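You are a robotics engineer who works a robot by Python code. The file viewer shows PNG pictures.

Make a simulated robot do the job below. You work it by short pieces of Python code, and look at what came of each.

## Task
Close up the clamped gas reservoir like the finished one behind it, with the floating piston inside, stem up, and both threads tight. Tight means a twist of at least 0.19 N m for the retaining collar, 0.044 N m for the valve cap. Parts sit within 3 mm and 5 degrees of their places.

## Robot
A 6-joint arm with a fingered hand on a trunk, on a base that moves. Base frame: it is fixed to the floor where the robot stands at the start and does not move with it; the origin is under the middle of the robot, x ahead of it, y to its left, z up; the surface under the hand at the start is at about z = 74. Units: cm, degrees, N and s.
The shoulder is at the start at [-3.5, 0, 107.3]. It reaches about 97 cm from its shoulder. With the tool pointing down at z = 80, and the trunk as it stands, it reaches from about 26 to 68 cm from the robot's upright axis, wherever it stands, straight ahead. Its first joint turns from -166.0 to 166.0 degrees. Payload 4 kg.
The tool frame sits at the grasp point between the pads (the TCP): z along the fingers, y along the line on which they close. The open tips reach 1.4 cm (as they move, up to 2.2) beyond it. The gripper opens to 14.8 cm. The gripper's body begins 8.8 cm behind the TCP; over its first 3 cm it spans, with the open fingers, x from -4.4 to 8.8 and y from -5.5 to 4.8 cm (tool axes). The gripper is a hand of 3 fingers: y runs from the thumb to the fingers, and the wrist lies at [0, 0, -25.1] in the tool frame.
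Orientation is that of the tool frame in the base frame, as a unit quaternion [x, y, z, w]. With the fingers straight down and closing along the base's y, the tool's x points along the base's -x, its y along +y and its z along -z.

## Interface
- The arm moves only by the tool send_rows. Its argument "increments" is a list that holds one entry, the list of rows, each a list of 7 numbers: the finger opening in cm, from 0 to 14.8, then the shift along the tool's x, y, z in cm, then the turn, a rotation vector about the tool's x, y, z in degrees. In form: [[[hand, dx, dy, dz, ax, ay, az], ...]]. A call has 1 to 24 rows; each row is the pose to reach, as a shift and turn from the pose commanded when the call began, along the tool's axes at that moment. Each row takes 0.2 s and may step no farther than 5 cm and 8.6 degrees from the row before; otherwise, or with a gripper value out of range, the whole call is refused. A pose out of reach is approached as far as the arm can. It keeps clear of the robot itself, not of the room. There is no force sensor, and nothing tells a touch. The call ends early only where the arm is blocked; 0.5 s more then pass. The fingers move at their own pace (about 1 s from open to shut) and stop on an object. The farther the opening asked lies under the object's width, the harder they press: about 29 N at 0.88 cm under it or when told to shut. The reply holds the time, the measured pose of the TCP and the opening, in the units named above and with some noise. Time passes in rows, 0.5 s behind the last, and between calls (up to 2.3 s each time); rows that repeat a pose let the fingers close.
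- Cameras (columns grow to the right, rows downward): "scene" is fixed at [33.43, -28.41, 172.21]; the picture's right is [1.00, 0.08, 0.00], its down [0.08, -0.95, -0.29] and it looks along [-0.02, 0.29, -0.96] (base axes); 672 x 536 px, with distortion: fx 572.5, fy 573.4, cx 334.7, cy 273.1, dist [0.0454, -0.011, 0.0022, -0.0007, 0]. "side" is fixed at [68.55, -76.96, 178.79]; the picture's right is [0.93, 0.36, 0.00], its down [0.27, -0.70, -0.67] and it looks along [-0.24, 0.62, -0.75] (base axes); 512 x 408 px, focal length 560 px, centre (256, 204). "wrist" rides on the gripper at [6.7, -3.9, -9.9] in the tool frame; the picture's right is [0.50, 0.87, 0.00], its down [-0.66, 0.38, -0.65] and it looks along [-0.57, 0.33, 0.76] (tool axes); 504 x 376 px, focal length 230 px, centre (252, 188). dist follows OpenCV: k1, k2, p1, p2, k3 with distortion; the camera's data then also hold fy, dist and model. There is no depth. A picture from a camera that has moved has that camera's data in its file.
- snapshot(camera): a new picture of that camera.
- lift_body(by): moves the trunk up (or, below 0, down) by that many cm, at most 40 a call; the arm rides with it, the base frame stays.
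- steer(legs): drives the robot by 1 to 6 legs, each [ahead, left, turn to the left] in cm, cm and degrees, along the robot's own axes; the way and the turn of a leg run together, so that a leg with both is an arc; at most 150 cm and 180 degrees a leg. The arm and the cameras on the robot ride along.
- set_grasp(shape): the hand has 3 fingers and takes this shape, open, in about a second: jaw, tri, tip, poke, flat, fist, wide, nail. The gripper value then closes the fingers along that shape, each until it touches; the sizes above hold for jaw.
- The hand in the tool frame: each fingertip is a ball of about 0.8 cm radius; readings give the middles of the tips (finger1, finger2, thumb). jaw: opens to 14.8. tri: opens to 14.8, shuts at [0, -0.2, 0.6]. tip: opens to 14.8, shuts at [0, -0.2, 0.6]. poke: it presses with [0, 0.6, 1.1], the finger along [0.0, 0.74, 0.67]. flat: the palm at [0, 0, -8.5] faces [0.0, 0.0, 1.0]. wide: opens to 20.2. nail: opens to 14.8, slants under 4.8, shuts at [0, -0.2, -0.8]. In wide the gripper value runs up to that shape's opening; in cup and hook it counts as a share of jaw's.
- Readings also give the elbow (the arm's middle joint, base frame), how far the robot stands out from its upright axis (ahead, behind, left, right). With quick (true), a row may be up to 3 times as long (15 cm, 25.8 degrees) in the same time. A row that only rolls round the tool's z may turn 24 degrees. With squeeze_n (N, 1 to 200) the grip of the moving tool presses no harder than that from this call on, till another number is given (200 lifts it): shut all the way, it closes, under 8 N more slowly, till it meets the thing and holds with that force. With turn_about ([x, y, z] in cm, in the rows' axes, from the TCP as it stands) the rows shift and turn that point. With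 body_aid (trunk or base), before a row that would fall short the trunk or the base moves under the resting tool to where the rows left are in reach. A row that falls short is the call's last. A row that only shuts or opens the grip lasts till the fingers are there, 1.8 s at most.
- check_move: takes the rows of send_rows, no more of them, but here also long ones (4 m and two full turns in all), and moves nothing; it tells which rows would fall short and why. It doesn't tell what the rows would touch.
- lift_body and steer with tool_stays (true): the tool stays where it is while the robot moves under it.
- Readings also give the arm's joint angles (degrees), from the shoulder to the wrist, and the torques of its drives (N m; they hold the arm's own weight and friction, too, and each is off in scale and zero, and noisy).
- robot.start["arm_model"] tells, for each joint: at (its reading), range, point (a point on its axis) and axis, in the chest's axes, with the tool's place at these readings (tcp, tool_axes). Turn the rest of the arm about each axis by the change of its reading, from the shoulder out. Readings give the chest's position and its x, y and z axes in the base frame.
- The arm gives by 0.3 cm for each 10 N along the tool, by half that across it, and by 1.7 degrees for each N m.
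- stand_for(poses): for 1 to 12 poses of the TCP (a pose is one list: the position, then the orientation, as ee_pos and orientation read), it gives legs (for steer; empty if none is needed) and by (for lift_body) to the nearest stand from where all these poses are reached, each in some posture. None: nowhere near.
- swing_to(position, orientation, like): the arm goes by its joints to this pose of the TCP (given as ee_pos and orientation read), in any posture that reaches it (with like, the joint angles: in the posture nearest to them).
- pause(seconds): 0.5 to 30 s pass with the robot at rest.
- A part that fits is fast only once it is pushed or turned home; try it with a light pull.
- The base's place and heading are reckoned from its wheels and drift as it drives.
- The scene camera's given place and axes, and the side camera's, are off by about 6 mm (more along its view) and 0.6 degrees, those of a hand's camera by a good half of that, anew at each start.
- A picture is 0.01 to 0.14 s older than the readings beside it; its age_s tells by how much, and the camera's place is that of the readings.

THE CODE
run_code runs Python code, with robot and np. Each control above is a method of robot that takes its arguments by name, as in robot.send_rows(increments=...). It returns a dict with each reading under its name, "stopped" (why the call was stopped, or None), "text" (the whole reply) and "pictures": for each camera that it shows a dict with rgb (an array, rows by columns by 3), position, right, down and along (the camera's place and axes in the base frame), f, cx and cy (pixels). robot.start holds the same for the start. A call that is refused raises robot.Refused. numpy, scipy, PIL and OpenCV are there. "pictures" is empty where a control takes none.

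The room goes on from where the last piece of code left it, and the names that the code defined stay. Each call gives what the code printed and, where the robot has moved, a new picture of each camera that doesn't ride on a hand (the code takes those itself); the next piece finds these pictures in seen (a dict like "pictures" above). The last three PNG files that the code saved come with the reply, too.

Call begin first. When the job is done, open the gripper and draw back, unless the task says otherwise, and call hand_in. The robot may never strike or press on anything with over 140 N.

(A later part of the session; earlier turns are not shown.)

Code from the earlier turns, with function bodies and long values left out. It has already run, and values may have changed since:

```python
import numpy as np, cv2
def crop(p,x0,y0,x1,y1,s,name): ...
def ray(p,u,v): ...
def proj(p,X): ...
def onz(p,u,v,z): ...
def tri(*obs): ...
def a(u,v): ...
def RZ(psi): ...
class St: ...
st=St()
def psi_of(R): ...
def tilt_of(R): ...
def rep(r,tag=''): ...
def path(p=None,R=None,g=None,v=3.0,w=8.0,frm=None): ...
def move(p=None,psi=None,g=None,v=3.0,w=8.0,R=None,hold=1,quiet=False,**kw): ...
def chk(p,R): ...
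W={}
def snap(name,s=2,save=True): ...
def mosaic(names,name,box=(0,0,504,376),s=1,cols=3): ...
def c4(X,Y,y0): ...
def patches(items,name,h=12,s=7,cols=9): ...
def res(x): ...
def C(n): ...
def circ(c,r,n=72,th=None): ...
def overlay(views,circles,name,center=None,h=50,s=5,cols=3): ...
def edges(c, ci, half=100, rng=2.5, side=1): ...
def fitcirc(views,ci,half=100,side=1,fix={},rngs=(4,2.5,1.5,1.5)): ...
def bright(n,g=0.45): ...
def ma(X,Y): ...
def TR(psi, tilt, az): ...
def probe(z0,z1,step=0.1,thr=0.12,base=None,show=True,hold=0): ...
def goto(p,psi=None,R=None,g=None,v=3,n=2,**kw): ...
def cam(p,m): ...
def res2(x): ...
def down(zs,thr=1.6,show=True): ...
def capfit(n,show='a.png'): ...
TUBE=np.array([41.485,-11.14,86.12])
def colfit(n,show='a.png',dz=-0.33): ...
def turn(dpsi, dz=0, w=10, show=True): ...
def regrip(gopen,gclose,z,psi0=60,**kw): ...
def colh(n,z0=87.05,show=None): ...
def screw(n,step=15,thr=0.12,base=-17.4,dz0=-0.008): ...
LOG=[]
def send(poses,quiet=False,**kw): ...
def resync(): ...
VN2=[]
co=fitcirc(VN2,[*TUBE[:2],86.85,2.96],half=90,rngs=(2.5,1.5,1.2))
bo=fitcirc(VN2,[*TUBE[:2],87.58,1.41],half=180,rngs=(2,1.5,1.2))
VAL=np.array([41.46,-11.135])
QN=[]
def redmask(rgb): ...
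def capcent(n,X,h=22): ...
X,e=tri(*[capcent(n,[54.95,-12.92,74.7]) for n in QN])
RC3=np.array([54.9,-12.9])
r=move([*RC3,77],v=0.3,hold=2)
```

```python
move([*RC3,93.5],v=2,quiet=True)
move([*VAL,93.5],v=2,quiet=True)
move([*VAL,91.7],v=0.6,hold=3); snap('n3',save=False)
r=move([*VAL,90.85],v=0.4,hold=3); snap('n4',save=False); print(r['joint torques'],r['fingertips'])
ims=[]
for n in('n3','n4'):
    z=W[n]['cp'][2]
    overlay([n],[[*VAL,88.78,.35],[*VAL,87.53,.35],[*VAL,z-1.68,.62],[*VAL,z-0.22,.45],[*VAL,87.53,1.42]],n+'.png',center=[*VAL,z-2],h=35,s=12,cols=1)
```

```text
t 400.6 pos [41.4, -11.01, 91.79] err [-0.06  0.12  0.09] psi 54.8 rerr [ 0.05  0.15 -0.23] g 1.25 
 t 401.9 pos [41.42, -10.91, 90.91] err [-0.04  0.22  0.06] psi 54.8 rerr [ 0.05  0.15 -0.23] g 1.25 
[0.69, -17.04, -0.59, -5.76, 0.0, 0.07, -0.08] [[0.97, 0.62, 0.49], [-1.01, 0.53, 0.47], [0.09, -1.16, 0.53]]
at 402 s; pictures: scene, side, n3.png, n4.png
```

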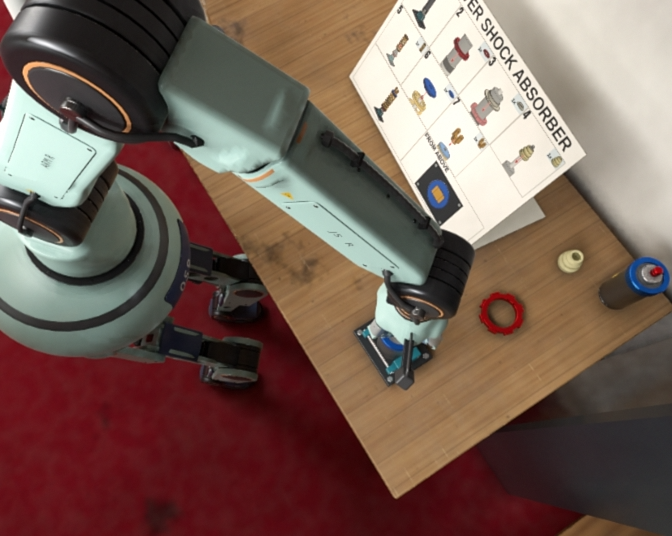

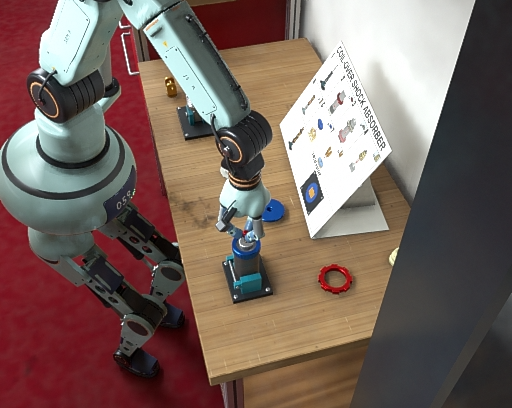

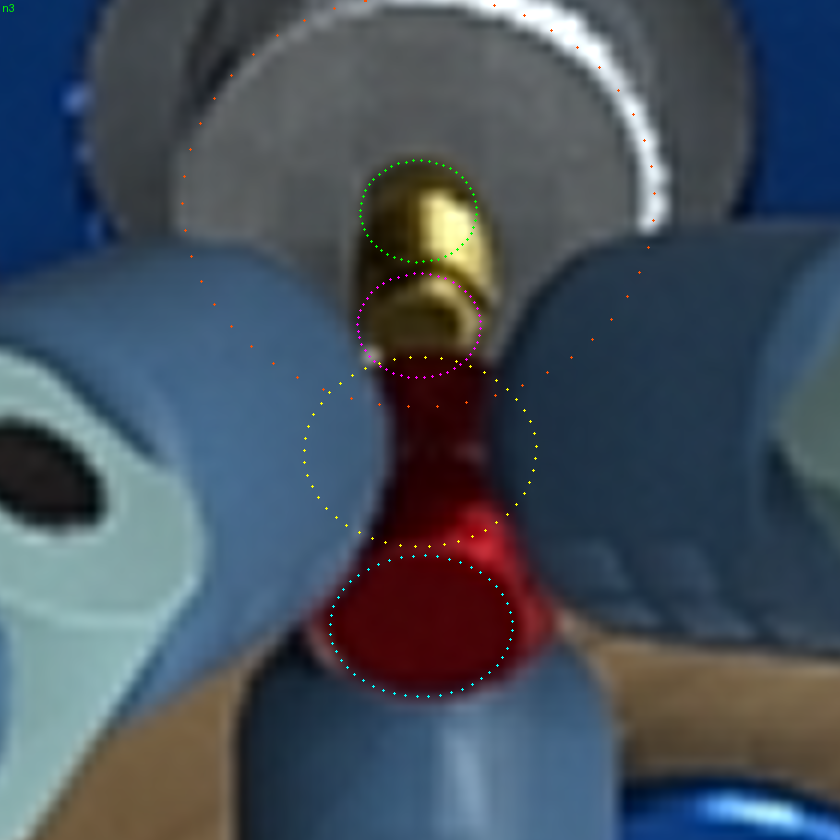

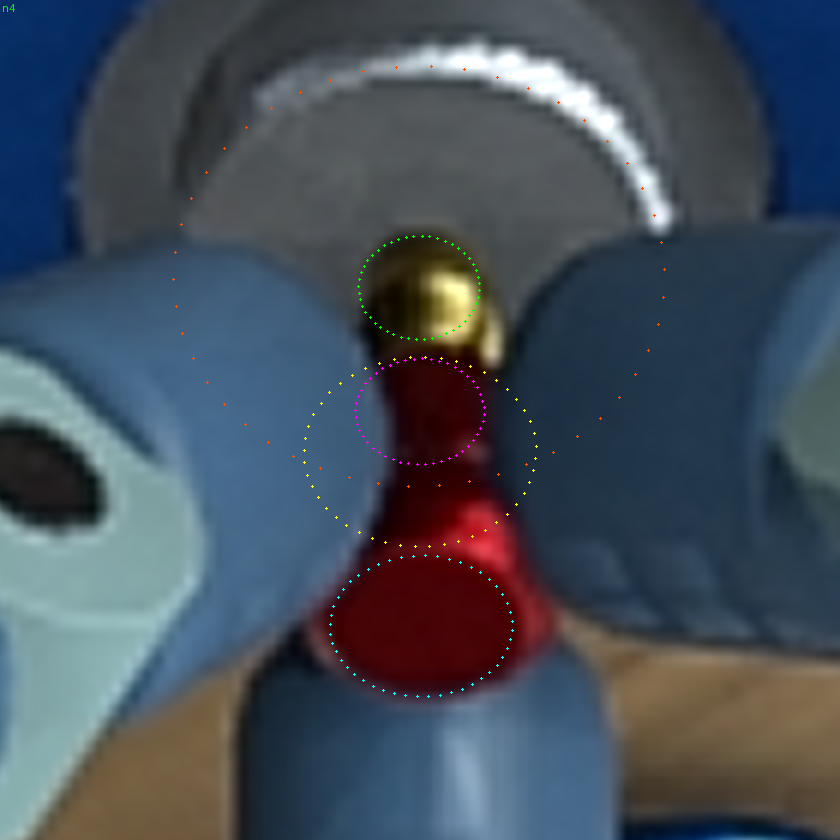

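```python
zc=down(np.arange(90.75,89.5,-0.1),thr=1.2)
snap('n5',save=False)
z=st.p[2]
overlay(['n5'],[[*VAL,88.78,.35],[*VAL,87.53,.35],[*VAL,z-1.68,.62],[*VAL,z-0.22,.45],[*VAL,87.53,1.42]],'a.png',center=[*VAL,z-2],h=35,s=12,cols=1)
```

```text
z 90.75 err [-0.03  0.13  0.1 ] tq [0.65, -16.65, -0.86, -5.66, -0.01, -0.04, -0.08] g 1.25
z 90.65 err [0.09 0.04 0.05] tq [0.47, -16.67, -0.49, -5.85, 0.01, -0.02, -0.12] g 1.25
z 90.55 err [ 0.07 -0.02 -0.05] tq [0.54, -17.03, -0.69, -5.71, 0.0, -0.06, -0.1] g 1.26
z 90.45 err [-0.05  0.05 -0.02] tq [0.52, -16.85, -0.63, -5.7, 0.03, -0.04, -0.11] g 1.31
z 90.35 err [ 0.16  0.08 -0.11] tq [0.63, -16.89, -0.84, -5.45, 0.01, 0.19, -0.11] g 1.32
z 90.25 err [-0.08  0.    0.02] tq [0.56, -16.76, -0.64, -5.45, 0.04, 0.04, -0.08] g 1.32
z 90.15 err [-0.01  0.07 -0.05] tq [0.8, -16.48, -0.74, -5.53, 0.04, 0.19, -0.1] g 1.32
z 90.05 err [ 0.06  0.06 -0.03] tq [0.75, -17.91, -0.74, -5.53, 0.09, 0.12, -0.1] g 1.32
z 89.95 err [0.06 0.06 0.07] tq [0.72, -17.42, -0.68, -5.72, -0.01, 0.19, -0.07] g 1.31
z 89.85 err [0.07 0.07 0.14] tq [0.66, -16.3, -0.68, -5.21, -0.07, 0.17, -0.08] g 1.3
z 89.75 err [0.   0.05 0.11] tq [0.54, -15.17, -0.84, -4.49, -0.02, 0.09, -0.08] g 1.31
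contact
at 407 s; pictures: scene, side, a.png
```

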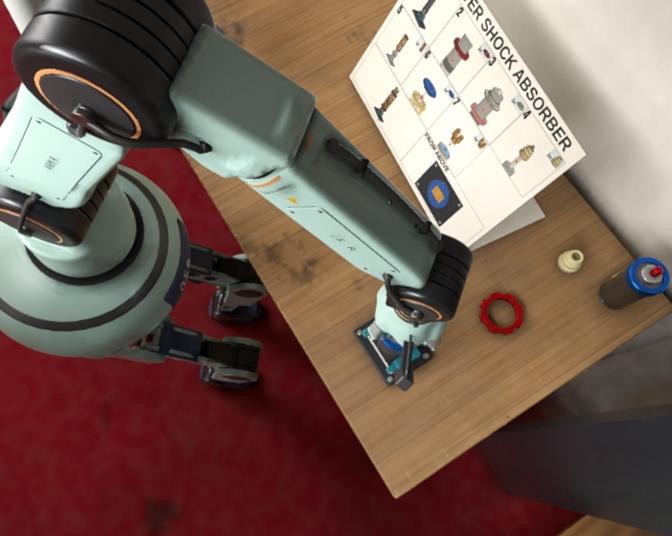

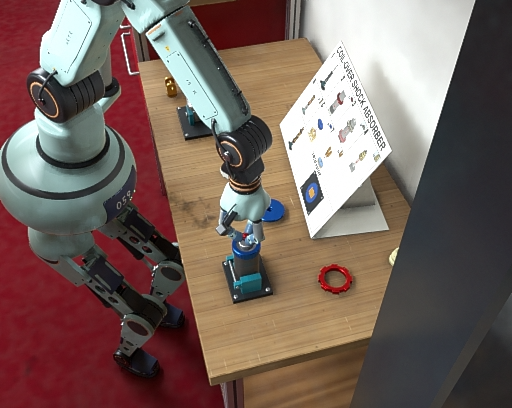

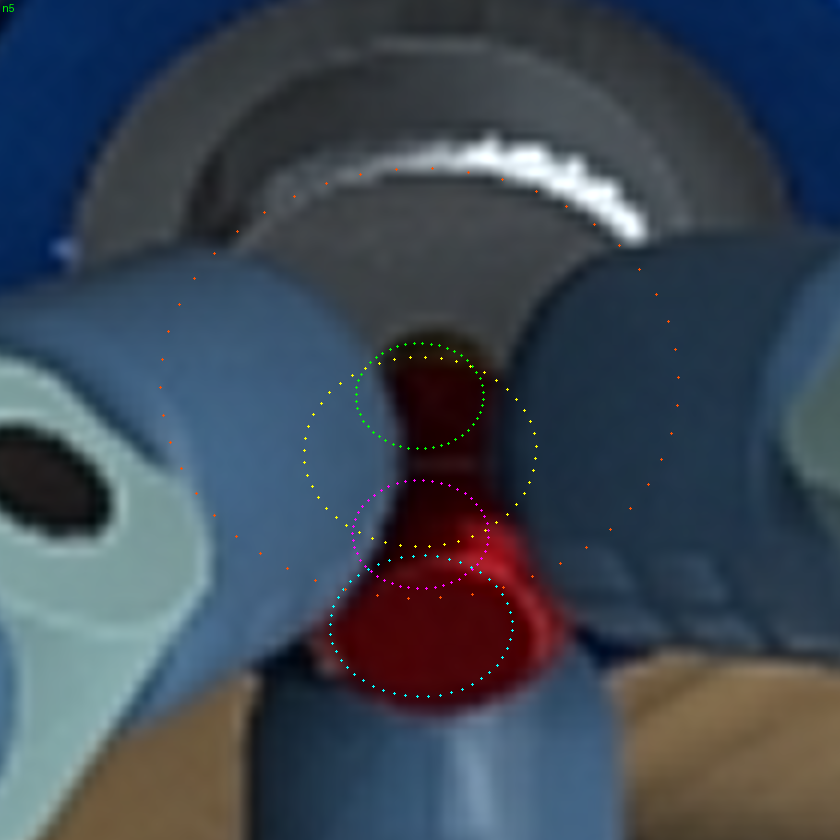

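```python
move([*VAL,89.8],hold=0,quiet=True)
st.psi=55.
T7=[]
def screw2(n,step=15,base=-16.0,dz0=-0.003,thr=0.0):
    dz=dz0; tt=[]
    for i in range(n):
        if st.psi-step<-262: return False
        r=turn(step,dz=dz)
        t=r['joint torques']; tt.append(t[6]); T7.append(t[6])
        dz=dz0+np.clip((t[1]-base)*0.005,-0.015,0.015)
        if len(tt)>1 and np.mean(tt[-2:])>thr: print('resistance'); return True
    return False
screw2(21)
print(np.mean(T7),st.last['fingertips'])
def capshow(n,name):
    z=W[n]['cp'][2]
    overlay([n],[[*VAL,87.53,.35],[*VAL,87.93,.62],[*VAL,89.4,.45],[*VAL,87.53,1.42]],name,center=[*VAL,88.5],h=35,s=12,cols=1)
snap('n6',save=False); capshow('n6','a.png')
```

```text
psi 40 z 89.80 err [0.   0.04 0.08] rerr [-0.01  0.36  0.13] tq [0.59, -15.7, -0.69, -5.08, -0.04, 0.2, -0.05] g 1.3
psi 25 z 89.80 err [-0.04  0.04  0.08] rerr [-0.   -0.   -0.04] tq [0.7, -15.22, -0.73, -4.33, -0.04, 0.55, -0.07] g 1.3
psi 10 z 89.80 err [-0.03  0.05  0.07] rerr [-0.23 -0.02  0.21] tq [0.46, -15.61, -0.65, -5.04, 0.04, 0.0, -0.04] g 1.3
psi -5 z 89.80 err [-0.03  0.06  0.06] rerr [-0.23 -0.1   0.3 ] tq [0.76, -15.6, -0.65, -5.12, 0.03, 0.02, -0.09] g 1.35
psi -20 z 89.79 err [-0.03  0.06  0.06] rerr [ 0.23 -0.04 -0.04] tq [0.48, -15.16, -0.6, -5.26, 0.07, 0.13, -0.11] g 1.35
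psi -35 z 89.80 err [-0.04  0.05  0.04] rerr [-0.01  0.36  0.2 ] tq [0.7, -16.26, -0.74, -4.73, 0.08, -0.01, -0.07] g 1.33
psi -50 z 89.79 err [-0.04  0.06  0.06] rerr [-0.01  0.26  0.1 ] tq [0.51, -15.37, -0.6, -4.77, 0.04, 0.15, -0.08] g 1.24
psi -65 z 89.79 err [-0.05  0.06  0.06] rerr [0.12 0.19 0.16] tq [0.76, -15.55, -0.7, -4.83, 0.05, 0.16, -0.08] g 1.23
psi -80 z 89.79 err [-0.05  0.06  0.06] rerr [ 0.15  0.18 -0.02] tq [0.77, -15.25, -0.66, -4.9, 0.1, 0.15, -0.11] g 1.24
psi -95 z 89.79 err [-0.04  0.05  0.05] rerr [0.18 0.32 0.06] tq [0.94, -15.62, -0.7, -4.62, 0.09, 0.18, -0.06] g 1.23
psi -110 z 89.79 err [-0.04  0.05  0.05] rerr [0.22 0.29 0.05] tq [0.72, -15.81, -0.9, -4.79, 0.08, 0.14, -0.12] g 1.24
psi -125 z 89.79 err [-0.05  0.04  0.04] rerr [-0.31  0.35 -0.23] tq [0.6, -16.15, -0.67, -4.82, 0.03, -0.03, -0.08] g 1.28
psi -140 z 89.78 err [-0.05  0.04  0.07] rerr [-0.11 -0.04 -0.12] tq [0.61, -16.6, -0.77, -5.64, 0.03, -0.07, -0.13] g 1.22
psi -155 z 89.78 err [-0.05  0.13  0.06] rerr [-0.02  0.11 -0.18] tq [0.56, -15.91, -0.88, -4.85, 0.04, 0.0, -0.07] g 1.28
psi -170 z 89.78 err [-0.05  0.14  0.06] rerr [ 0.11  0.01 -0.24] tq [0.84, -15.87, -0.8, -4.88, 0.11, -0.05, -0.07] g 1.28
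psi -185 z 89.77 err [-0.06  0.14  0.07] rerr [ 0.11 -0.   -0.04] tq [0.56, -16.05, -0.68, -4.81, -0.02, -0.08, -0.01] g 1.28
psi -200 z 89.77 err [-0.06  0.15  0.06] rerr [ 0.09 -0.13  0.19] tq [0.57, -16.09, -0.8, -5.13, -0.01, -0.13, -0.06] g 1.28
psi -215 z 89.77 err [-0.07  0.16  0.06] rerr [-0.07  0.14 -0.17] tq [1.24, -15.89, -0.76, -4.88, -0.02, 0.08, -0.08] g 1.28
psi -230 z 89.76 err [-0.06  0.17  0.07] rerr [ 0.05  0.1  -0.05] tq [0.64, -15.7, -0.66, -5.04, -0.06, -0.03, -0.06] g 1.28
psi -245 z 89.76 err [-0.04  0.17  0.06] rerr [ 0.    0.   -0.19] tq [0.6, -16.16, -0.7, -5.11, -0.09, 0.01, -0.11] g 1.31
psi -260 z 89.76 err [-0.05  0.19  0.07] rerr [ 0.25 -0.06  0.23] tq [0.56, -15.48, -0.68, -5.14, 0.08, -0.1, -0.08] g 1.31
-0.07761904761904763 [[1.02, 0.62, 0.46], [-0.99, 0.5, 0.57], [-0.03, -1.23, 0.4]]
at 426 s; pictures: scene, side, a.png
```

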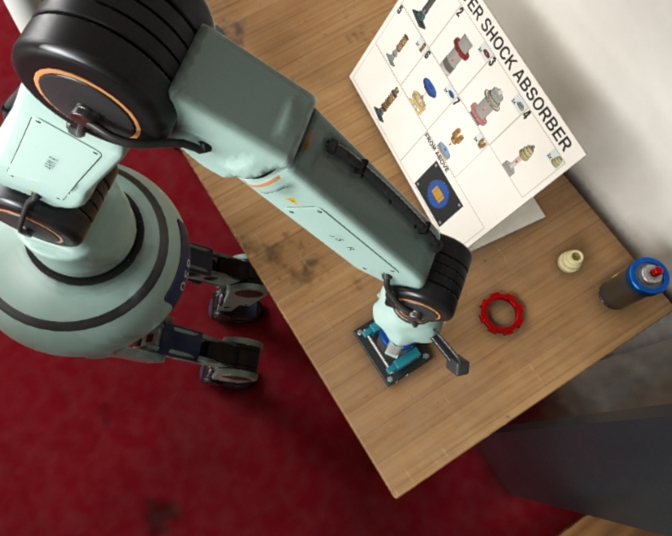

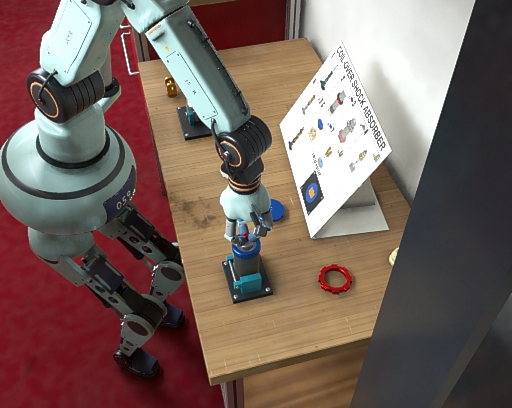

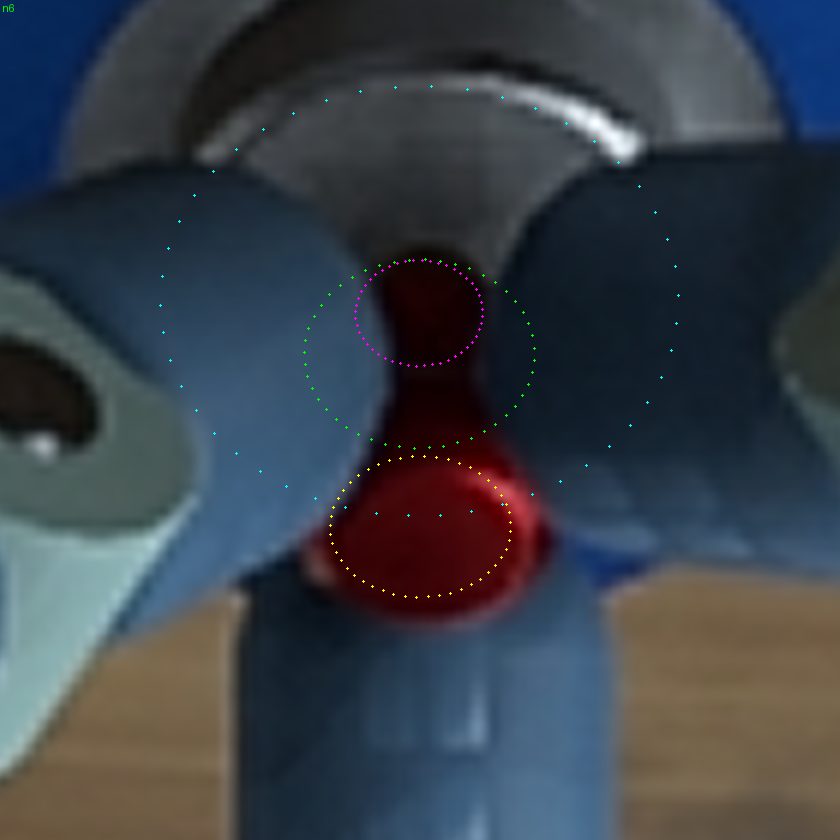

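```python
for z in (89.85,89.95,90.03):
    r=move([*VAL,z],hold=0,quiet=True); print(z,r['ee_pos'],r['joint torques'])
move([*VAL,89.8],quiet=True)
TUBE[:2]=VAL
regrip(2.4,0.55,89.6,psi0=55,squeeze_n=18)
capshow('rg','a.png')
move([*VAL,89.54],hold=0,quiet=True)
T7=[]
screw2(21,base=-16.6)
print(np.mean(T7),st.last['fingertips'])
snap('n6',save=False); capshow('n6','b.png')
```

```text
89.85 [41.41, -10.95, 89.84] [0.58, -16.22, -0.62, -5.3, -0.03, 0.12, -0.08]
89.95 [41.41, -10.95, 89.87] [0.64, -17.65, -0.7, -6.24, -0.01, 0.06, -0.07]
90.03 [41.43, -11.04, 89.89] [0.76, -18.31, -0.68, -6.61, 0.04, -0.06, -0.1]
regrip 0.98 [[1.11, 0.67, 0.55], [-1.01, 0.55, 0.49], [0.03, -1.23, 0.61]] [0.96, -17.68, -0.71, -5.69, -0.16, 0.23, -0.06]
psi 40 z 89.54 err [-0.04  0.1   0.03] rerr [ 0.15 -0.07 -0.23] tq [1.0, -16.42, -0.63, -4.58, -0.16, 0.67, -0.08] g 1.1
psi 25 z 89.53 err [-0.02  0.1   0.03] rerr [ 0.    0.   -0.04] tq [0.72, -16.68, -0.62, -5.37, -0.1, 0.32, -0.14] g 1.1
psi 10 z 89.53 err [-0.01  0.07  0.03] rerr [-0.01  0.11 -0.02] tq [0.94, -17.12, -0.65, -4.45, -0.08, 0.42, -0.12] g 1.06
psi -5 z 89.53 err [-0.02  0.05  0.03] rerr [-0.12 -0.22  0.07] tq [1.34, -17.19, -0.61, -4.14, -0.19, 0.71, -0.12] g 1.07
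psi -20 z 89.52 err [-0.01  0.04  0.02] rerr [-0.25 -0.07 -0.15] tq [0.72, -16.9, -0.86, -4.94, -0.03, 0.35, -0.12] g 1.05
psi -35 z 89.52 err [0.09 0.05 0.01] rerr [ 0.    0.   -0.02] tq [0.27, -16.74, -0.68, -3.69, 0.27, 0.91, -0.08] g 1.11
psi -50 z 89.51 err [0.07 0.04 0.04] rerr [-0.05 -0.1   0.1 ] tq [-0.1, -17.61, -0.64, -4.08, 0.24, 0.94, -0.07] g 1.09
psi -65 z 89.50 err [ 0.04 -0.06 -0.01] rerr [-0.16 -0.04 -0.19] tq [0.65, -17.18, -0.81, -4.22, 0.13, 0.67, -0.13] g 1.03
psi -80 z 89.50 err [ 0.04 -0.04 -0.02] rerr [-0.09  0.07 -0.18] tq [-1.01, -16.58, -0.47, -5.04, 0.55, 0.41, -0.08] g 1.04
psi -95 z 89.49 err [ 0.01 -0.04 -0.01] rerr [ 0.08  0.08 -0.11] tq [-0.75, -16.51, -0.54, -5.38, 0.54, 0.47, -0.07] g 1.04
psi -110 z 89.49 err [-0.01 -0.04 -0.02] rerr [ 0.09  0.07 -0.04] tq [-0.69, -17.04, -0.66, -4.91, 0.51, 0.34, -0.04] g 1.04
psi -125 z 89.49 err [-0.01 -0.02 -0.03] rerr [ 0.1   0.31 -0.13] tq [-1.36, -17.23, -0.76, -6.35, 0.65, -0.09, -0.1] g 1.04
psi -140 z 89.48 err [-0.03  0.1   0.12] rerr [ 0.08 -0.22 -0.23] tq [0.18, -17.25, -0.57, -5.65, 0.47, -0.13, -0.09] g 1.03
psi -155 z 89.47 err [-0.04  0.06  0.13] rerr [ 0.11  0.02 -0.04] tq [0.38, -17.52, -0.84, -6.99, 0.26, -0.64, -0.09] g 1.01
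psi -170 z 89.47 err [-0.06  0.12  0.1 ] rerr [ 0.08  0.35 -0.24] tq [0.1, -17.33, -0.56, -7.52, 0.26, -0.6, -0.05] g 1.05
psi -185 z 89.46 err [-0.06  0.13  0.1 ] rerr [ 0.    0.   -0.16] tq [0.95, -17.01, -0.86, -7.5, -0.25, -0.83, -0.03] g 1.05
psi -200 z 89.46 err [-0.04  0.11  0.08] rerr [ 0.04  0.23 -0.04] tq [1.55, -17.23, -0.44, -7.17, -0.09, -0.58, -0.1] g 1.04
psi -215 z 89.45 err [-0.03  0.13  0.07] rerr [ 0.03  0.11 -0.02] tq [2.01, -17.98, -0.79, -6.93, -0.4, -0.64, -0.05] g 1.06
psi -230 z 89.44 err [-0.07  0.3   0.12] rerr [0.3  0.11 0.1 ] tq [2.02, -17.25, -0.75, -6.57, -0.57, -0.48, -0.04] g 1.04
psi -245 z 89.43 err [-0.01  0.24  0.07] rerr [0.12 0.19 0.16] tq [2.16, -17.46, -0.73, -6.26, -0.72, -0.15, -0.09] g 1.04
psi -260 z 89.43 err [0.03 0.25 0.08] rerr [ 0.25 -0.06 -0.02] tq [2.35, -16.95, -0.7, -6.47, -0.63, -0.22, -0.07] g 1.04
-0.08380952380952383 [[1.09, 0.63, 0.54], [-0.83, 0.49, 0.48], [-0.02, -1.03, 0.49]]
at 456 s; pictures: scene, side, a.png, b.png
```

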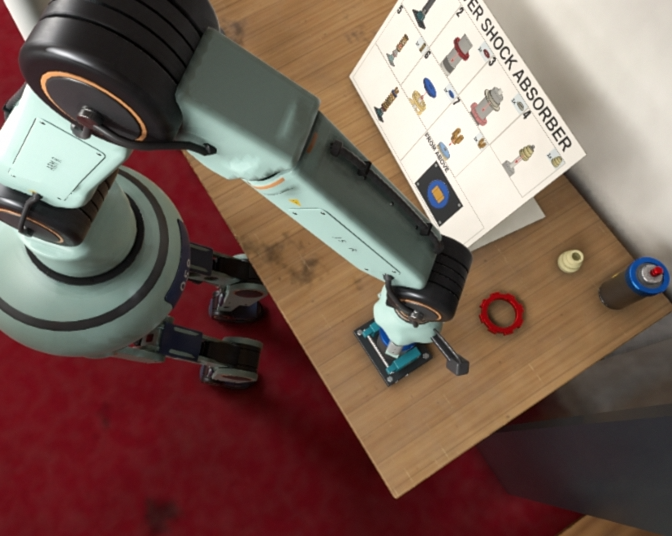

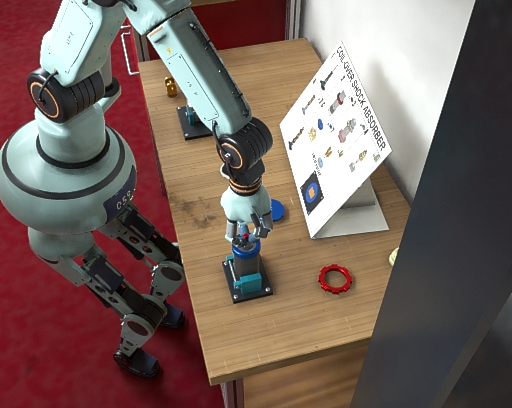

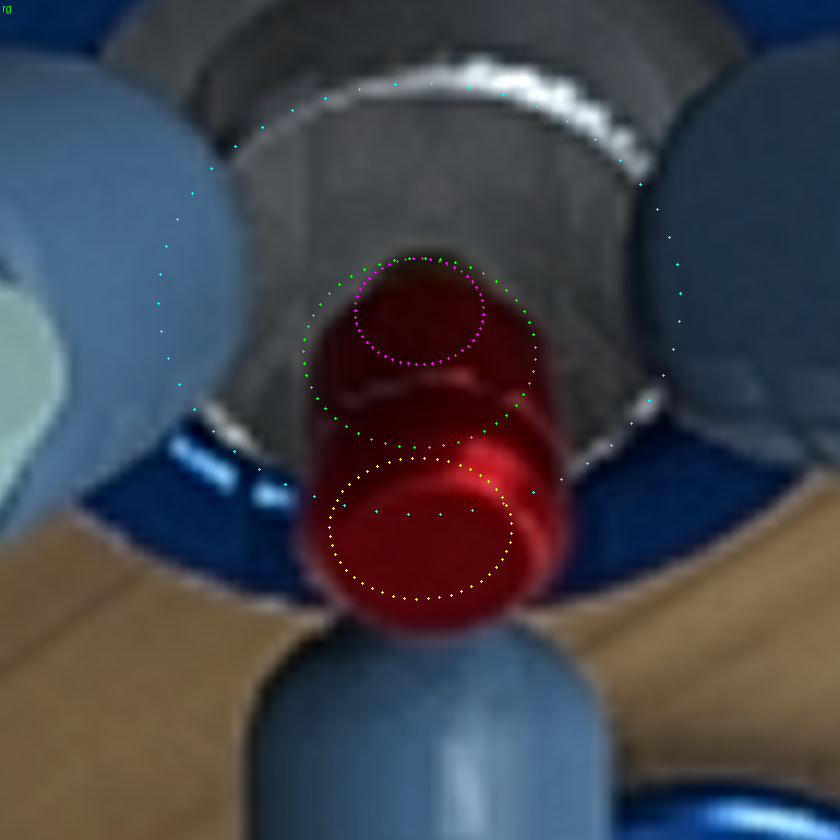

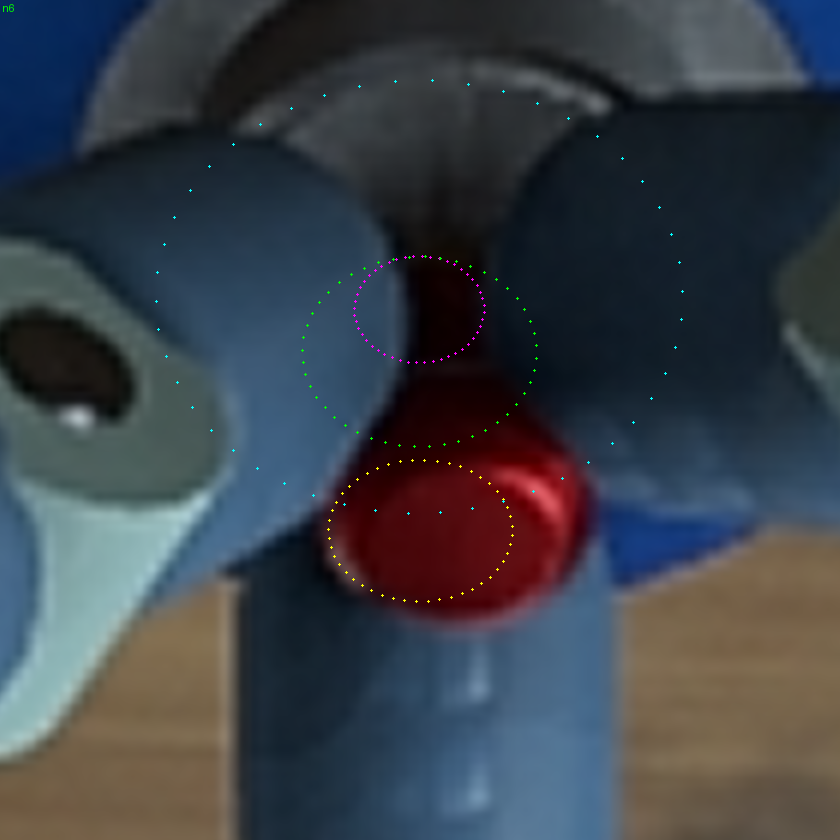

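```python
regrip(2.4,0.65,89.6,psi0=55,squeeze_n=16)
capshow('rg','a.png')
move([*VAL,89.55],hold=0,quiet=True)
T7=[]
screw2(21,base=-16.8,thr=-0.015)
print(np.mean(T7),st.last['fingertips'])
snap('n6',save=False); capshow('n6','b.png')
```

```text
regrip 1.2 [[0.95, 0.62, 0.4], [-1.02, 0.52, 0.51], [-0.06, -1.24, 0.49]] [0.99, -18.51, -0.81, -6.69, -0.12, -0.18, -0.06]
psi 40 z 89.55 err [0.07 0.   0.02] rerr [ 0.25 -0.03 -0.23] tq [0.91, -17.45, -0.73, -6.22, -0.13, 0.11, -0.06] g 1.19
psi 25 z 89.54 err [0.09 0.03 0.02] rerr [ 0.3  -0.29 -0.04] tq [0.76, -17.53, -0.71, -5.9, -0.13, 0.1, -0.05] g 1.2
psi 10 z 89.53 err [ 0.11 -0.01  0.04] rerr [ 0.22  0.13 -0.02] tq [0.97, -17.47, -0.71, -6.09, -0.35, -0.18, -0.02] g 1.21
psi -5 z 89.53 err [ 0.11 -0.01  0.03] rerr [ 0.11 -0.   -0.16] tq [0.75, -17.51, -0.55, -5.89, 0.01, 0.05, -0.09] g 1.17
psi -20 z 89.52 err [ 0.11 -0.02  0.03] rerr [ 0.21 -0.15  0.08] tq [0.69, -17.09, -0.83, -5.62, 0.02, 0.03, -0.05] g 1.17
psi -35 z 89.52 err [ 0.11 -0.02  0.03] rerr [ 0.07 -0.14 -0.06] tq [0.73, -17.13, -0.77, -5.62, 0.0, 0.05, -0.09] g 1.17
psi -50 z 89.51 err [ 0.11 -0.03  0.04] rerr [ 0.16 -0.2  -0.16] tq [0.62, -17.06, -0.65, -5.54, 0.04, 0.08, -0.05] g 1.17
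psi -65 z 89.51 err [0.02 0.1  0.04] rerr [-0.12 -0.19 -0.25] tq [0.65, -16.95, -0.7, -5.61, -0.04, 0.11, -0.1] g 1.19
psi -80 z 89.50 err [0.02 0.08 0.04] rerr [-0.15 -0.18 -0.02] tq [0.41, -16.68, -0.52, -5.93, -0.06, 0.0, -0.08] g 1.19
psi -95 z 89.50 err [0.02 0.08 0.04] rerr [-0.25 -0.07 -0.19] tq [0.48, -16.91, -0.71, -5.85, 0.01, 0.04, -0.06] g 1.19
psi -110 z 89.50 err [0.02 0.07 0.06] rerr [-0.16  0.03 -0.2 ] tq [0.71, -18.5, -0.73, -6.25, 0.09, 0.01, -0.11] g 1.3
psi -125 z 89.49 err [0.   0.06 0.06] rerr [-0.31  0.1  -0.13] tq [0.77, -18.04, -0.65, -6.05, -0.02, 0.07, -0.07] g 1.3
psi -140 z 89.48 err [0.   0.05 0.04] rerr [-0.19  0.18 -0.01] tq [0.85, -17.6, -0.55, -6.2, 0.05, 0.1, -0.06] g 1.27
psi -155 z 89.47 err [-0.02  0.06  0.08] rerr [-0.3   0.29  0.18] tq [0.64, -18.35, -0.86, -6.47, 0.11, -0.1, -0.05] g 1.27
psi -170 z 89.46 err [ 0.02  0.07 -0.01] rerr [-0.35  0.08 -0.02] tq [0.43, -17.61, -0.75, -6.4, -0.02, -0.05, -0.09] g 1.27
psi -185 z 89.45 err [ 0.01  0.07 -0.01] rerr [-0.22  0.12 -0.16] tq [0.61, -17.07, -0.71, -6.06, 0.0, -0.08, -0.1] g 1.25
psi -200 z 89.45 err [ 0.    0.08 -0.01] rerr [-0.07  0.25  0.08] tq [0.82, -17.07, -0.66, -5.91, -0.04, -0.04, -0.06] g 1.25
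psi -215 z 89.44 err [0.   0.1  0.02] rerr [-0.11  0.03 -0.28] tq [0.39, -17.82, -0.79, -6.85, -0.08, -0.11, -0.09] g 1.24
psi -230 z 89.44 err [-0.01  0.12  0.02] rerr [-0.16  0.2   0.05] tq [0.93, -18.59, -0.73, -6.78, -0.02, 0.01, -0.11] g 1.24
psi -245 z 89.42 err [-0.01  0.1   0.08] rerr [0.03 0.25 0.  ] tq [0.81, -17.13, -0.59, -6.01, -0.06, -0.06, -0.06] g 1.24
psi -260 z 89.42 err [-0.01  0.11  0.07] rerr [ 0.22  0.26 -0.18] tq [0.73, -16.93, -0.71, -5.83, -0.06, 0.03, -0.06] g 1.24
-0.07190476190476193 [[0.95, 0.64, 0.51], [-0.97, 0.52, 0.51], [0.06, -1.09, 0.51]]
at 481 s; pictures: scene, side, a.png, b.png
```

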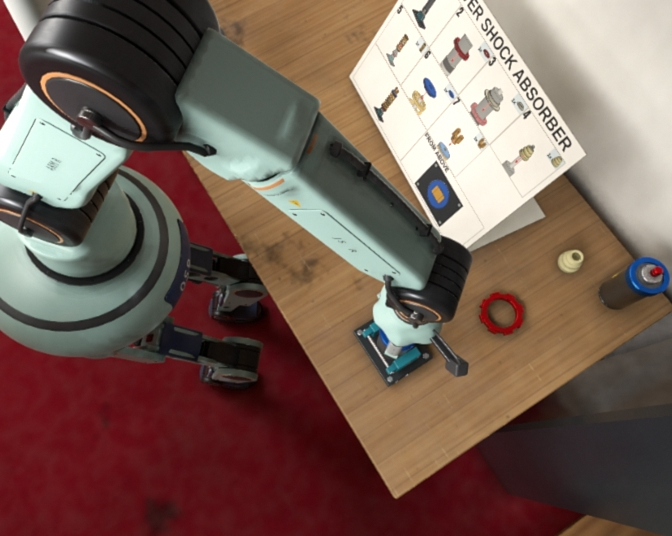

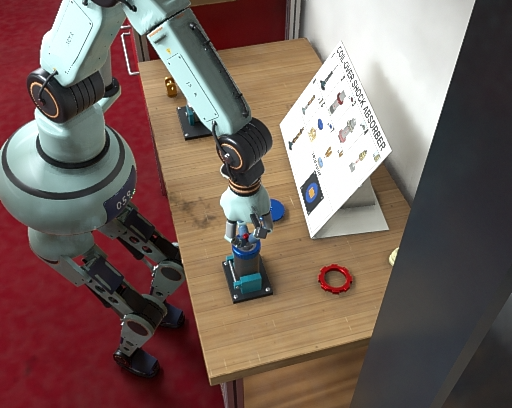

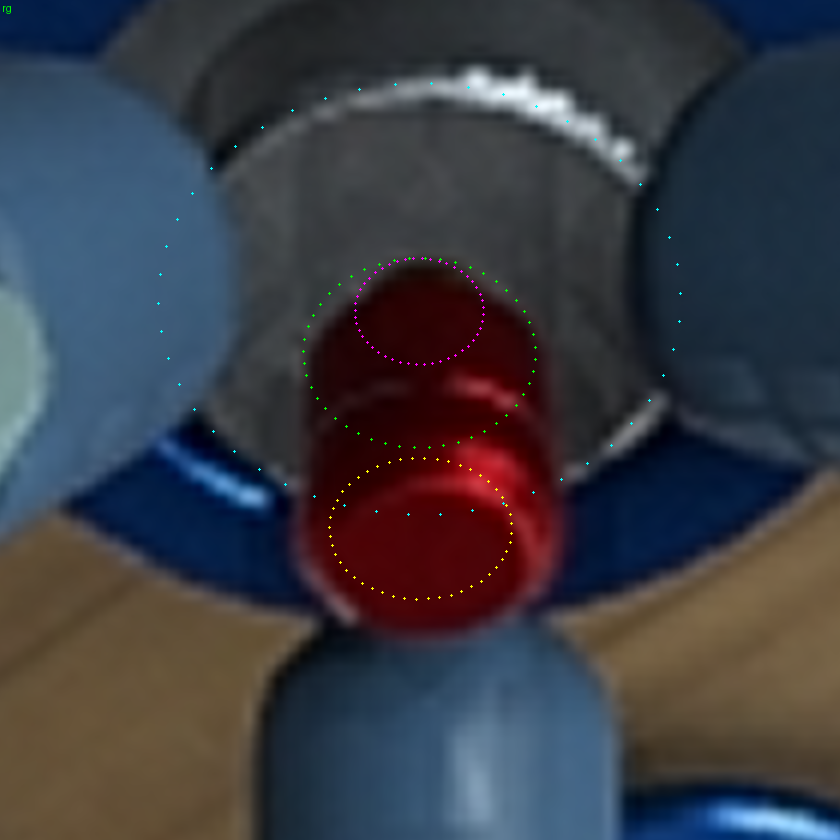

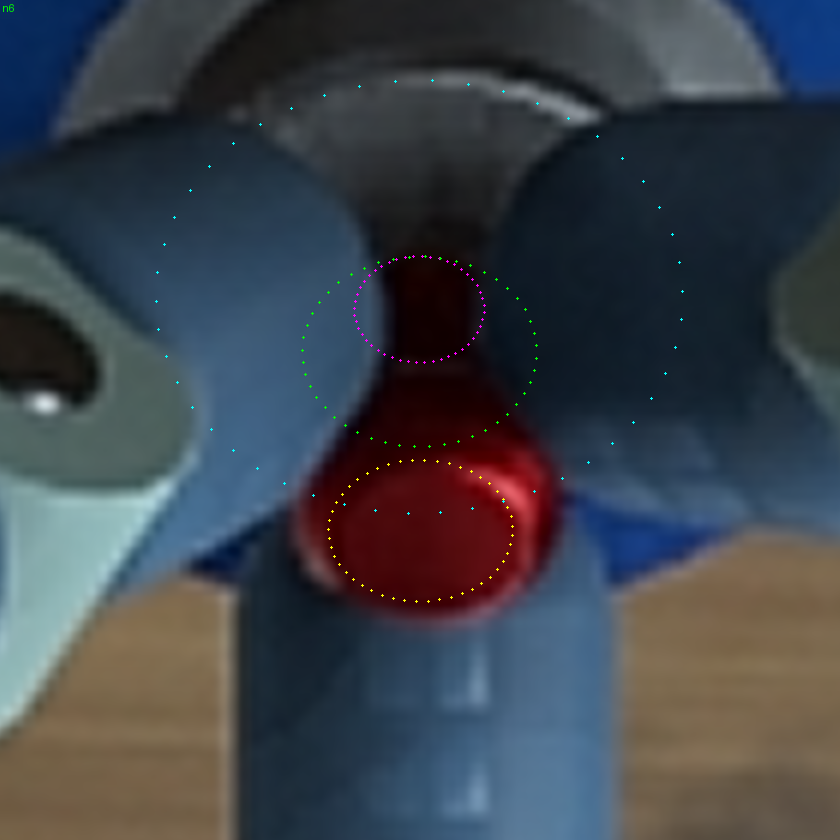

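```python
regrip(2.4,0.65,89.55,psi0=55,squeeze_n=16)
capshow('rg','a.png')
move([*VAL,89.47],hold=0,quiet=True)
T7=[]
screw2(32,step=10,base=-16.9,thr=-0.02,dz0=-0.0025)
print(np.mean(T7),st.last['fingertips'])
snap('n6',save=False); capshow('n6','b.png')
```

```text
regrip 1.1 [[0.89, 0.6, 0.54], [-1.02, 0.6, 0.62], [0.04, -1.25, 0.53]] [1.04, -18.24, -0.66, -6.51, -0.08, -0.08, -0.08]
psi 45 z 89.47 err [0.   0.04 0.11] rerr [-0.06 -0.15 -0.18] tq [0.78, -17.43, -0.74, -5.79, 0.0, -0.03, -0.07] g 1.1
psi 35 z 89.46 err [0.   0.04 0.11] rerr [0.   0.   0.02] tq [0.78, -17.23, -0.65, -5.64, 0.02, -0.01, -0.05] g 1.1
psi 25 z 89.46 err [0.   0.05 0.11] rerr [ 0.06  0.25 -0.29] tq [0.76, -17.17, -0.6, -5.75, -0.05, 0.15, -0.09] g 1.1
psi 15 z 89.45 err [-0.04  0.15  0.08] rerr [ 0.1   0.13 -0.3 ] tq [0.69, -16.99, -0.73, -5.59, -0.03, 0.16, -0.12] g 1.18
psi 5 z 89.45 err [-0.02  0.14  0.09] rerr [ 0.11  0.12 -0.19] tq [0.86, -17.96, -0.77, -6.14, 0.04, 0.08, -0.03] g 1.22
psi -5 z 89.44 err [-0.03  0.12  0.07] rerr [ 0.23 -0.01 -0.27] tq [0.6, -17.19, -0.62, -5.95, -0.01, 0.16, -0.04] g 1.15
psi -15 z 89.44 err [-0.03  0.12  0.09] rerr [0.13 0.1  0.18] tq [0.76, -17.87, -0.88, -6.2, 0.07, 0.0, -0.1] g 1.14
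psi -25 z 89.43 err [0.15 0.   0.04] rerr [-0.22  0.05 -0.07] tq [0.98, -17.92, -0.74, -6.62, 0.06, 0.01, -0.06] g 1.11
psi -35 z 89.42 err [0.14 0.   0.01] rerr [-0.11  0.03 -0.28] tq [0.76, -17.6, -0.56, -5.9, 0.1, -0.1, -0.07] g 1.16
psi -45 z 89.42 err [0.12 0.02 0.01] rerr [-0.11  0.04 -0.03] tq [0.23, -17.41, -0.68, -5.78, 0.18, 0.11, -0.06] g 1.17
psi -55 z 89.41 err [0.1  0.02 0.05] rerr [-0.2   0.11  0.08] tq [0.87, -18.27, -0.58, -6.21, 0.04, -0.11, -0.08] g 1.16
psi -65 z 89.40 err [0.07 0.05 0.03] rerr [-0.06 -0.1   0.16] tq [0.75, -17.75, -0.66, -5.72, 0.02, -0.07, -0.05] g 1.16
psi -75 z 89.40 err [0.06 0.04 0.04] rerr [-0.07 -0.09 -0.05] tq [0.51, -17.28, -0.61, -5.25, 0.12, -0.04, -0.1] g 1.09
psi -85 z 89.39 err [0.06 0.04 0.05] rerr [-0.08 -0.08 -0.06] tq [0.71, -17.29, -0.6, -5.38, 0.04, 0.0, -0.07] g 1.09
psi -95 z 89.39 err [0.05 0.05 0.05] rerr [-0.09 -0.24 -0.19] tq [0.86, -17.34, -0.89, -5.66, 0.0, -0.02, -0.03] g 1.09
psi -105 z 89.38 err [0.05 0.07 0.05] rerr [-0.16  0.02 -0.11] tq [1.16, -17.28, -0.71, -5.45, 0.04, 0.05, -0.13] g 1.14
psi -115 z 89.38 err [0.04 0.1  0.02] rerr [-0.22  0.13  0.19] tq [0.58, -17.2, -0.74, -5.57, -0.02, -0.02, -0.04] g 1.2
psi -125 z 89.38 err [0.06 0.11 0.06] rerr [-0.26 -0.    0.28] tq [0.63, -16.65, -0.75, -5.36, 0.04, -0.03, -0.09] g 1.07
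psi -135 z 89.37 err [0.05 0.05 0.06] rerr [-0.36 -0.03  0.03] tq [0.7, -17.04, -0.83, -5.74, -0.05, 0.1, -0.03] g 1.11
psi -145 z 89.37 err [0.07 0.03 0.04] rerr [0.   0.   0.17] tq [0.6, -17.61, -0.75, -5.31, -0.06, -0.01, -0.08] g 1.18
psi -155 z 89.37 err [0.06 0.03 0.03] rerr [-0.02  0.11 -0.04] tq [0.67, -17.19, -0.89, -5.78, -0.02, 0.02, -0.05] g 1.21
psi -165 z 89.36 err [0.07 0.03 0.03] rerr [ 0.1   0.13 -0.18] tq [0.72, -16.99, -0.86, -5.84, -0.01, 0.04, -0.05] g 1.21
psi -175 z 89.36 err [0.07 0.04 0.03] rerr [-0.01  0.34  0.04] tq [0.83, -17.45, -0.69, -5.67, -0.01, 0.0, -0.14] g 1.21
psi -185 z 89.35 err [0.08 0.04 0.07] rerr [ 0.01  0.23 -0.04] tq [0.76, -18.01, -0.84, -6.35, -0.06, -0.04, -0.06] g 1.22
psi -195 z 89.34 err [0.09 0.04 0.04] rerr [ 0.03  0.23 -0.17] tq [0.66, -17.18, -0.71, -5.93, 0.03, -0.03, -0.08] g 1.23
psi -205 z 89.34 err [0.08 0.04 0.05] rerr [ 0.16  0.2  -0.07] tq [0.75, -17.6, -0.7, -5.56, -0.04, -0.01, -0.07] g 1.22
psi -215 z 89.33 err [0.08 0.04 0.06] rerr [0.21 0.29 0.2 ] tq [0.72, -17.01, -0.78, -5.7, -0.05, -0.02, -0.13] g 1.22
psi -225 z 89.33 err [0.09 0.04 0.05] rerr [0.13 0.32 0.08] tq [0.63, -16.68, -0.66, -5.86, -0.03, 0.04, -0.05] g 1.23
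psi -235 z 89.33 err [0.06 0.02 0.03] rerr [ 0.11  0.2  -0.28] tq [0.54, -17.05, -0.84, -5.79, 0.03, 0.04, -0.06] g 1.23
psi -245 z 89.33 err [0.06 0.03 0.06] rerr [-0.13  0.22  0.16] tq [1.07, -17.73, -0.83, -6.48, 0.07, -0.01, -0.06] g 1.23
psi -255 z 89.32 err [0.04 0.02 0.04] rerr [ 0.09 -0.07 -0.05] tq [0.34, -16.89, -0.57, -5.44, -0.11, 0.11, -0.12] g 1.21
-0.07290322580645162 [[1.05, 0.64, 0.45], [-0.97, 0.61, 0.48], [0.02, -1.21, 0.51]]
at 513 s; pictures: scene, side, a.png, b.png
```

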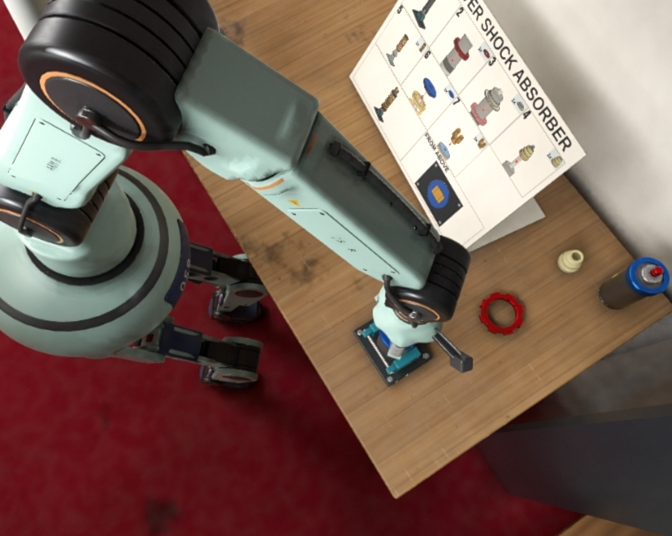

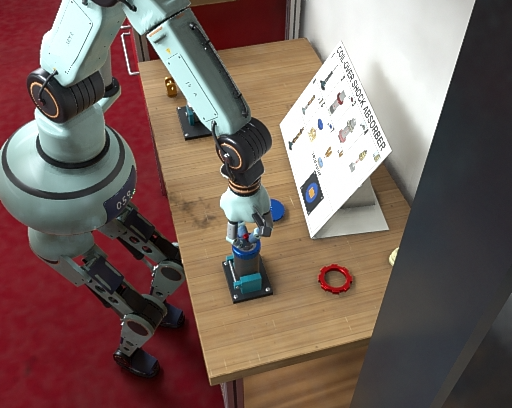

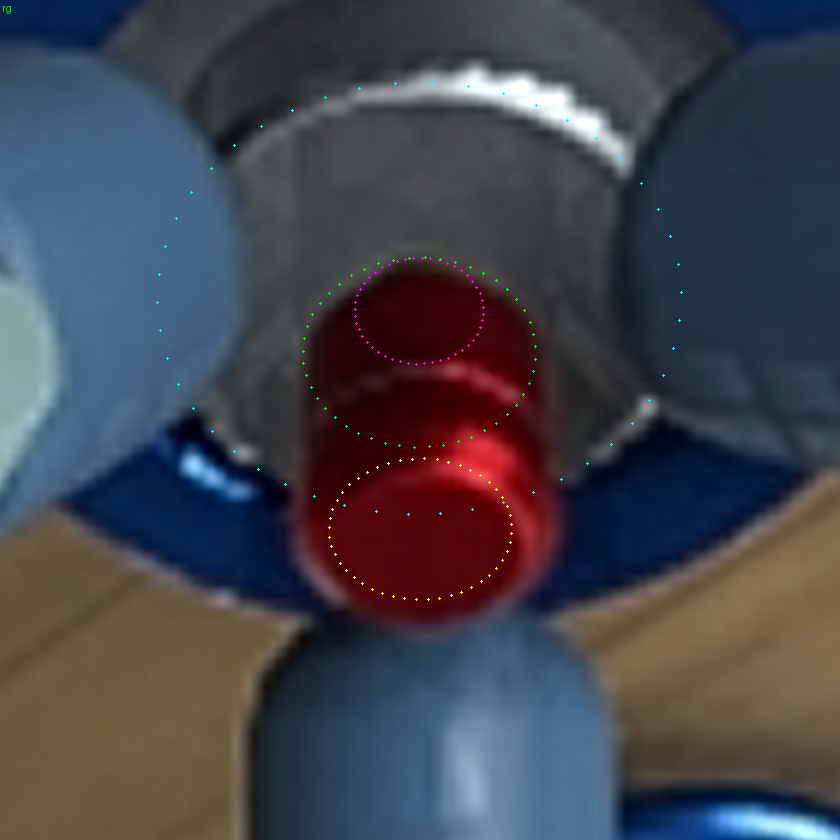

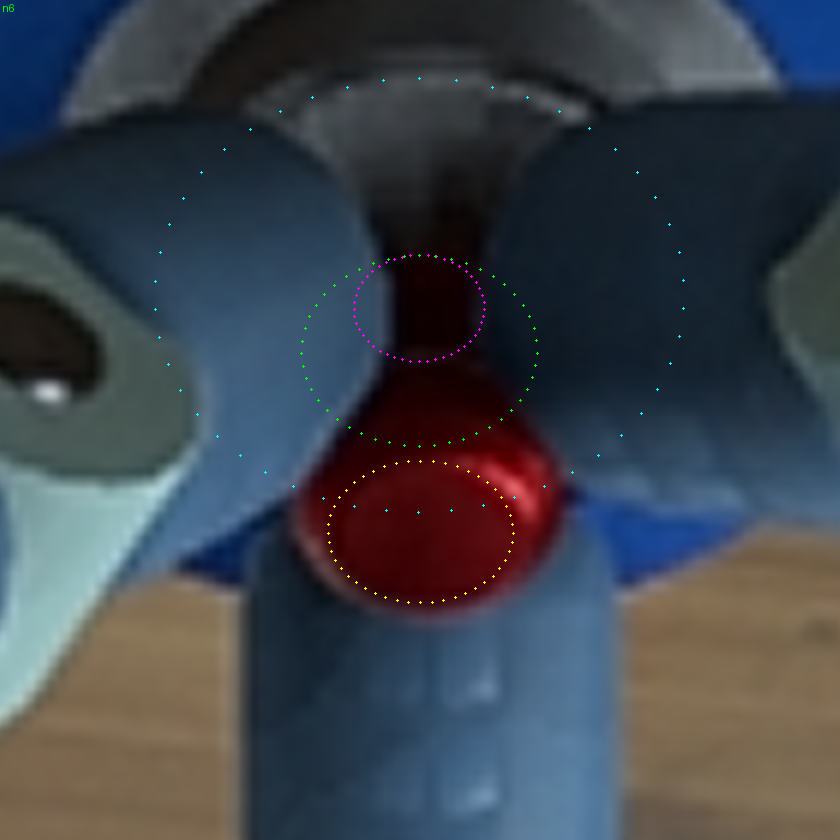

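```python
regrip(2.4,0.65,89.5,psi0=55,squeeze_n=16)
capshow('rg','a.png')
move([*VAL,89.40],hold=0,quiet=True)
T7=[]
screw2(32,step=10,base=-17.1,thr=-0.02,dz0=-0.0025)
print(np.mean(T7),st.last['fingertips'])
snap('n6',save=False); capshow('n6','b.png')
```

```text
regrip 1.15 [[0.97, 0.59, 0.5], [-0.93, 0.65, 0.49], [-0.03, -1.24, 0.52]] [0.73, -18.25, -0.56, -6.5, -0.04, -0.03, -0.1]
psi 45 z 89.40 err [0.11 0.1  0.05] rerr [-0.19  0.17 -0.08] tq [0.7, -17.13, -0.74, -5.88, -0.04, 0.02, -0.06] g 1.14
psi 35 z 89.39 err [0.12 0.08 0.05] rerr [-0.07  0.22 -0.2 ] tq [0.76, -17.52, -0.75, -5.42, -0.2, 0.03, -0.06] g 1.14
psi 25 z 89.39 err [0.08 0.17 0.03] rerr [-0.05  0.22 -0.04] tq [0.92, -17.18, -0.7, -5.56, -0.18, 0.04, -0.06] g 1.15
psi 15 z 89.39 err [0.09 0.17 0.05] rerr [-0.03  0.23 -0.07] tq [1.36, -17.91, -0.85, -6.55, -0.15, 0.1, -0.08] g 1.14
psi 5 z 89.38 err [0.08 0.17 0.05] rerr [-0.12  0.11 -0.07] tq [0.76, -17.08, -0.67, -5.55, -0.08, 0.19, -0.04] g 1.1
psi -5 z 89.38 err [0.06 0.17 0.06] rerr [-0.1   0.35 -0.27] tq [1.45, -17.49, -0.71, -4.79, -0.11, 0.53, -0.08] g 1.11
psi -15 z 89.37 err [0.08 0.17 0.03] rerr [-0.08  0.24 -0.17] tq [0.58, -17.4, -0.61, -5.43, -0.13, 0.41, -0.06] g 1.11
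psi -25 z 89.37 err [0.05 0.16 0.02] rerr [-0.17  0.27 -0.29] tq [1.12, -17.15, -0.67, -4.27, -0.16, 0.66, -0.1] g 1.11
psi -35 z 89.37 err [0.06 0.16 0.04] rerr [-0.04  0.25 -0.17] tq [1.08, -17.38, -0.73, -5.13, -0.1, 0.54, -0.12] g 1.11
psi -45 z 89.36 err [0.06 0.14 0.03] rerr [-0.11  0.04 -0.18] tq [1.33, -16.88, -0.78, -4.3, -0.13, 0.81, -0.08] g 1.13
psi -55 z 89.36 err [0.07 0.13 0.04] rerr [-0.2   0.11 -0.18] tq [1.35, -18.18, -0.71, -4.67, -0.13, 0.71, -0.08] g 1.12
psi -65 z 89.35 err [0.07 0.13 0.05] rerr [-0.1   0.06 -0.09] tq [1.12, -17.73, -0.77, -5.48, -0.07, 0.71, -0.13] g 1.12
psi -75 z 89.35 err [0.09 0.03 0.16] rerr [-0.02  0.16 -0.05] tq [0.67, -17.66, -0.8, -6.17, -0.02, 0.17, -0.08] g 1.12
psi -85 z 89.34 err [0.08 0.02 0.14] rerr [-0.08  0.08  0.19] tq [0.4, -16.91, -0.73, -5.57, -0.09, 0.32, -0.08] g 1.12
psi -95 z 89.34 err [0.08 0.   0.16] rerr [0.08 0.08 0.06] tq [0.84, -18.48, -0.55, -6.2, -0.01, 0.29, -0.11] g 1.15
psi -105 z 89.33 err [0.07 0.03 0.15] rerr [0.09 0.07 0.05] tq [-0.43, -17.22, -0.6, -4.37, 0.28, 0.7, -0.1] g 1.15
psi -115 z 89.33 err [ 0.08 -0.01  0.16] rerr [0.04 0.16 0.09] tq [0.77, -18.64, -0.81, -6.31, 0.1, 0.26, -0.08] g 1.15
psi -125 z 89.32 err [0.07 0.02 0.17] rerr [ 0.05  0.15 -0.08] tq [0.38, -17.28, -0.68, -6.16, 0.43, 0.07, -0.07] g 1.14
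psi -135 z 89.32 err [ 0.07 -0.02  0.17] rerr [0.06 0.15 0.18] tq [0.61, -18.51, -0.51, -6.16, 0.1, -0.02, -0.08] g 1.14
psi -145 z 89.31 err [ 0.01 -0.02  0.02] rerr [0.18 0.18 0.17] tq [0.67, -16.91, -0.71, -6.06, 0.29, 0.12, -0.04] g 1.16
psi -155 z 89.30 err [ 0.01 -0.04  0.06] rerr [ 0.29  0.3  -0.04] tq [0.52, -17.99, -0.72, -6.15, 0.12, -0.06, 0.03] g 1.15
resistance
-0.0742857142857143 [[1.01, 0.55, 0.48], [-0.91, 0.55, 0.49], [0.03, -1.05, 0.54]]
at 537 s; pictures: scene, side, a.png, b.png
```

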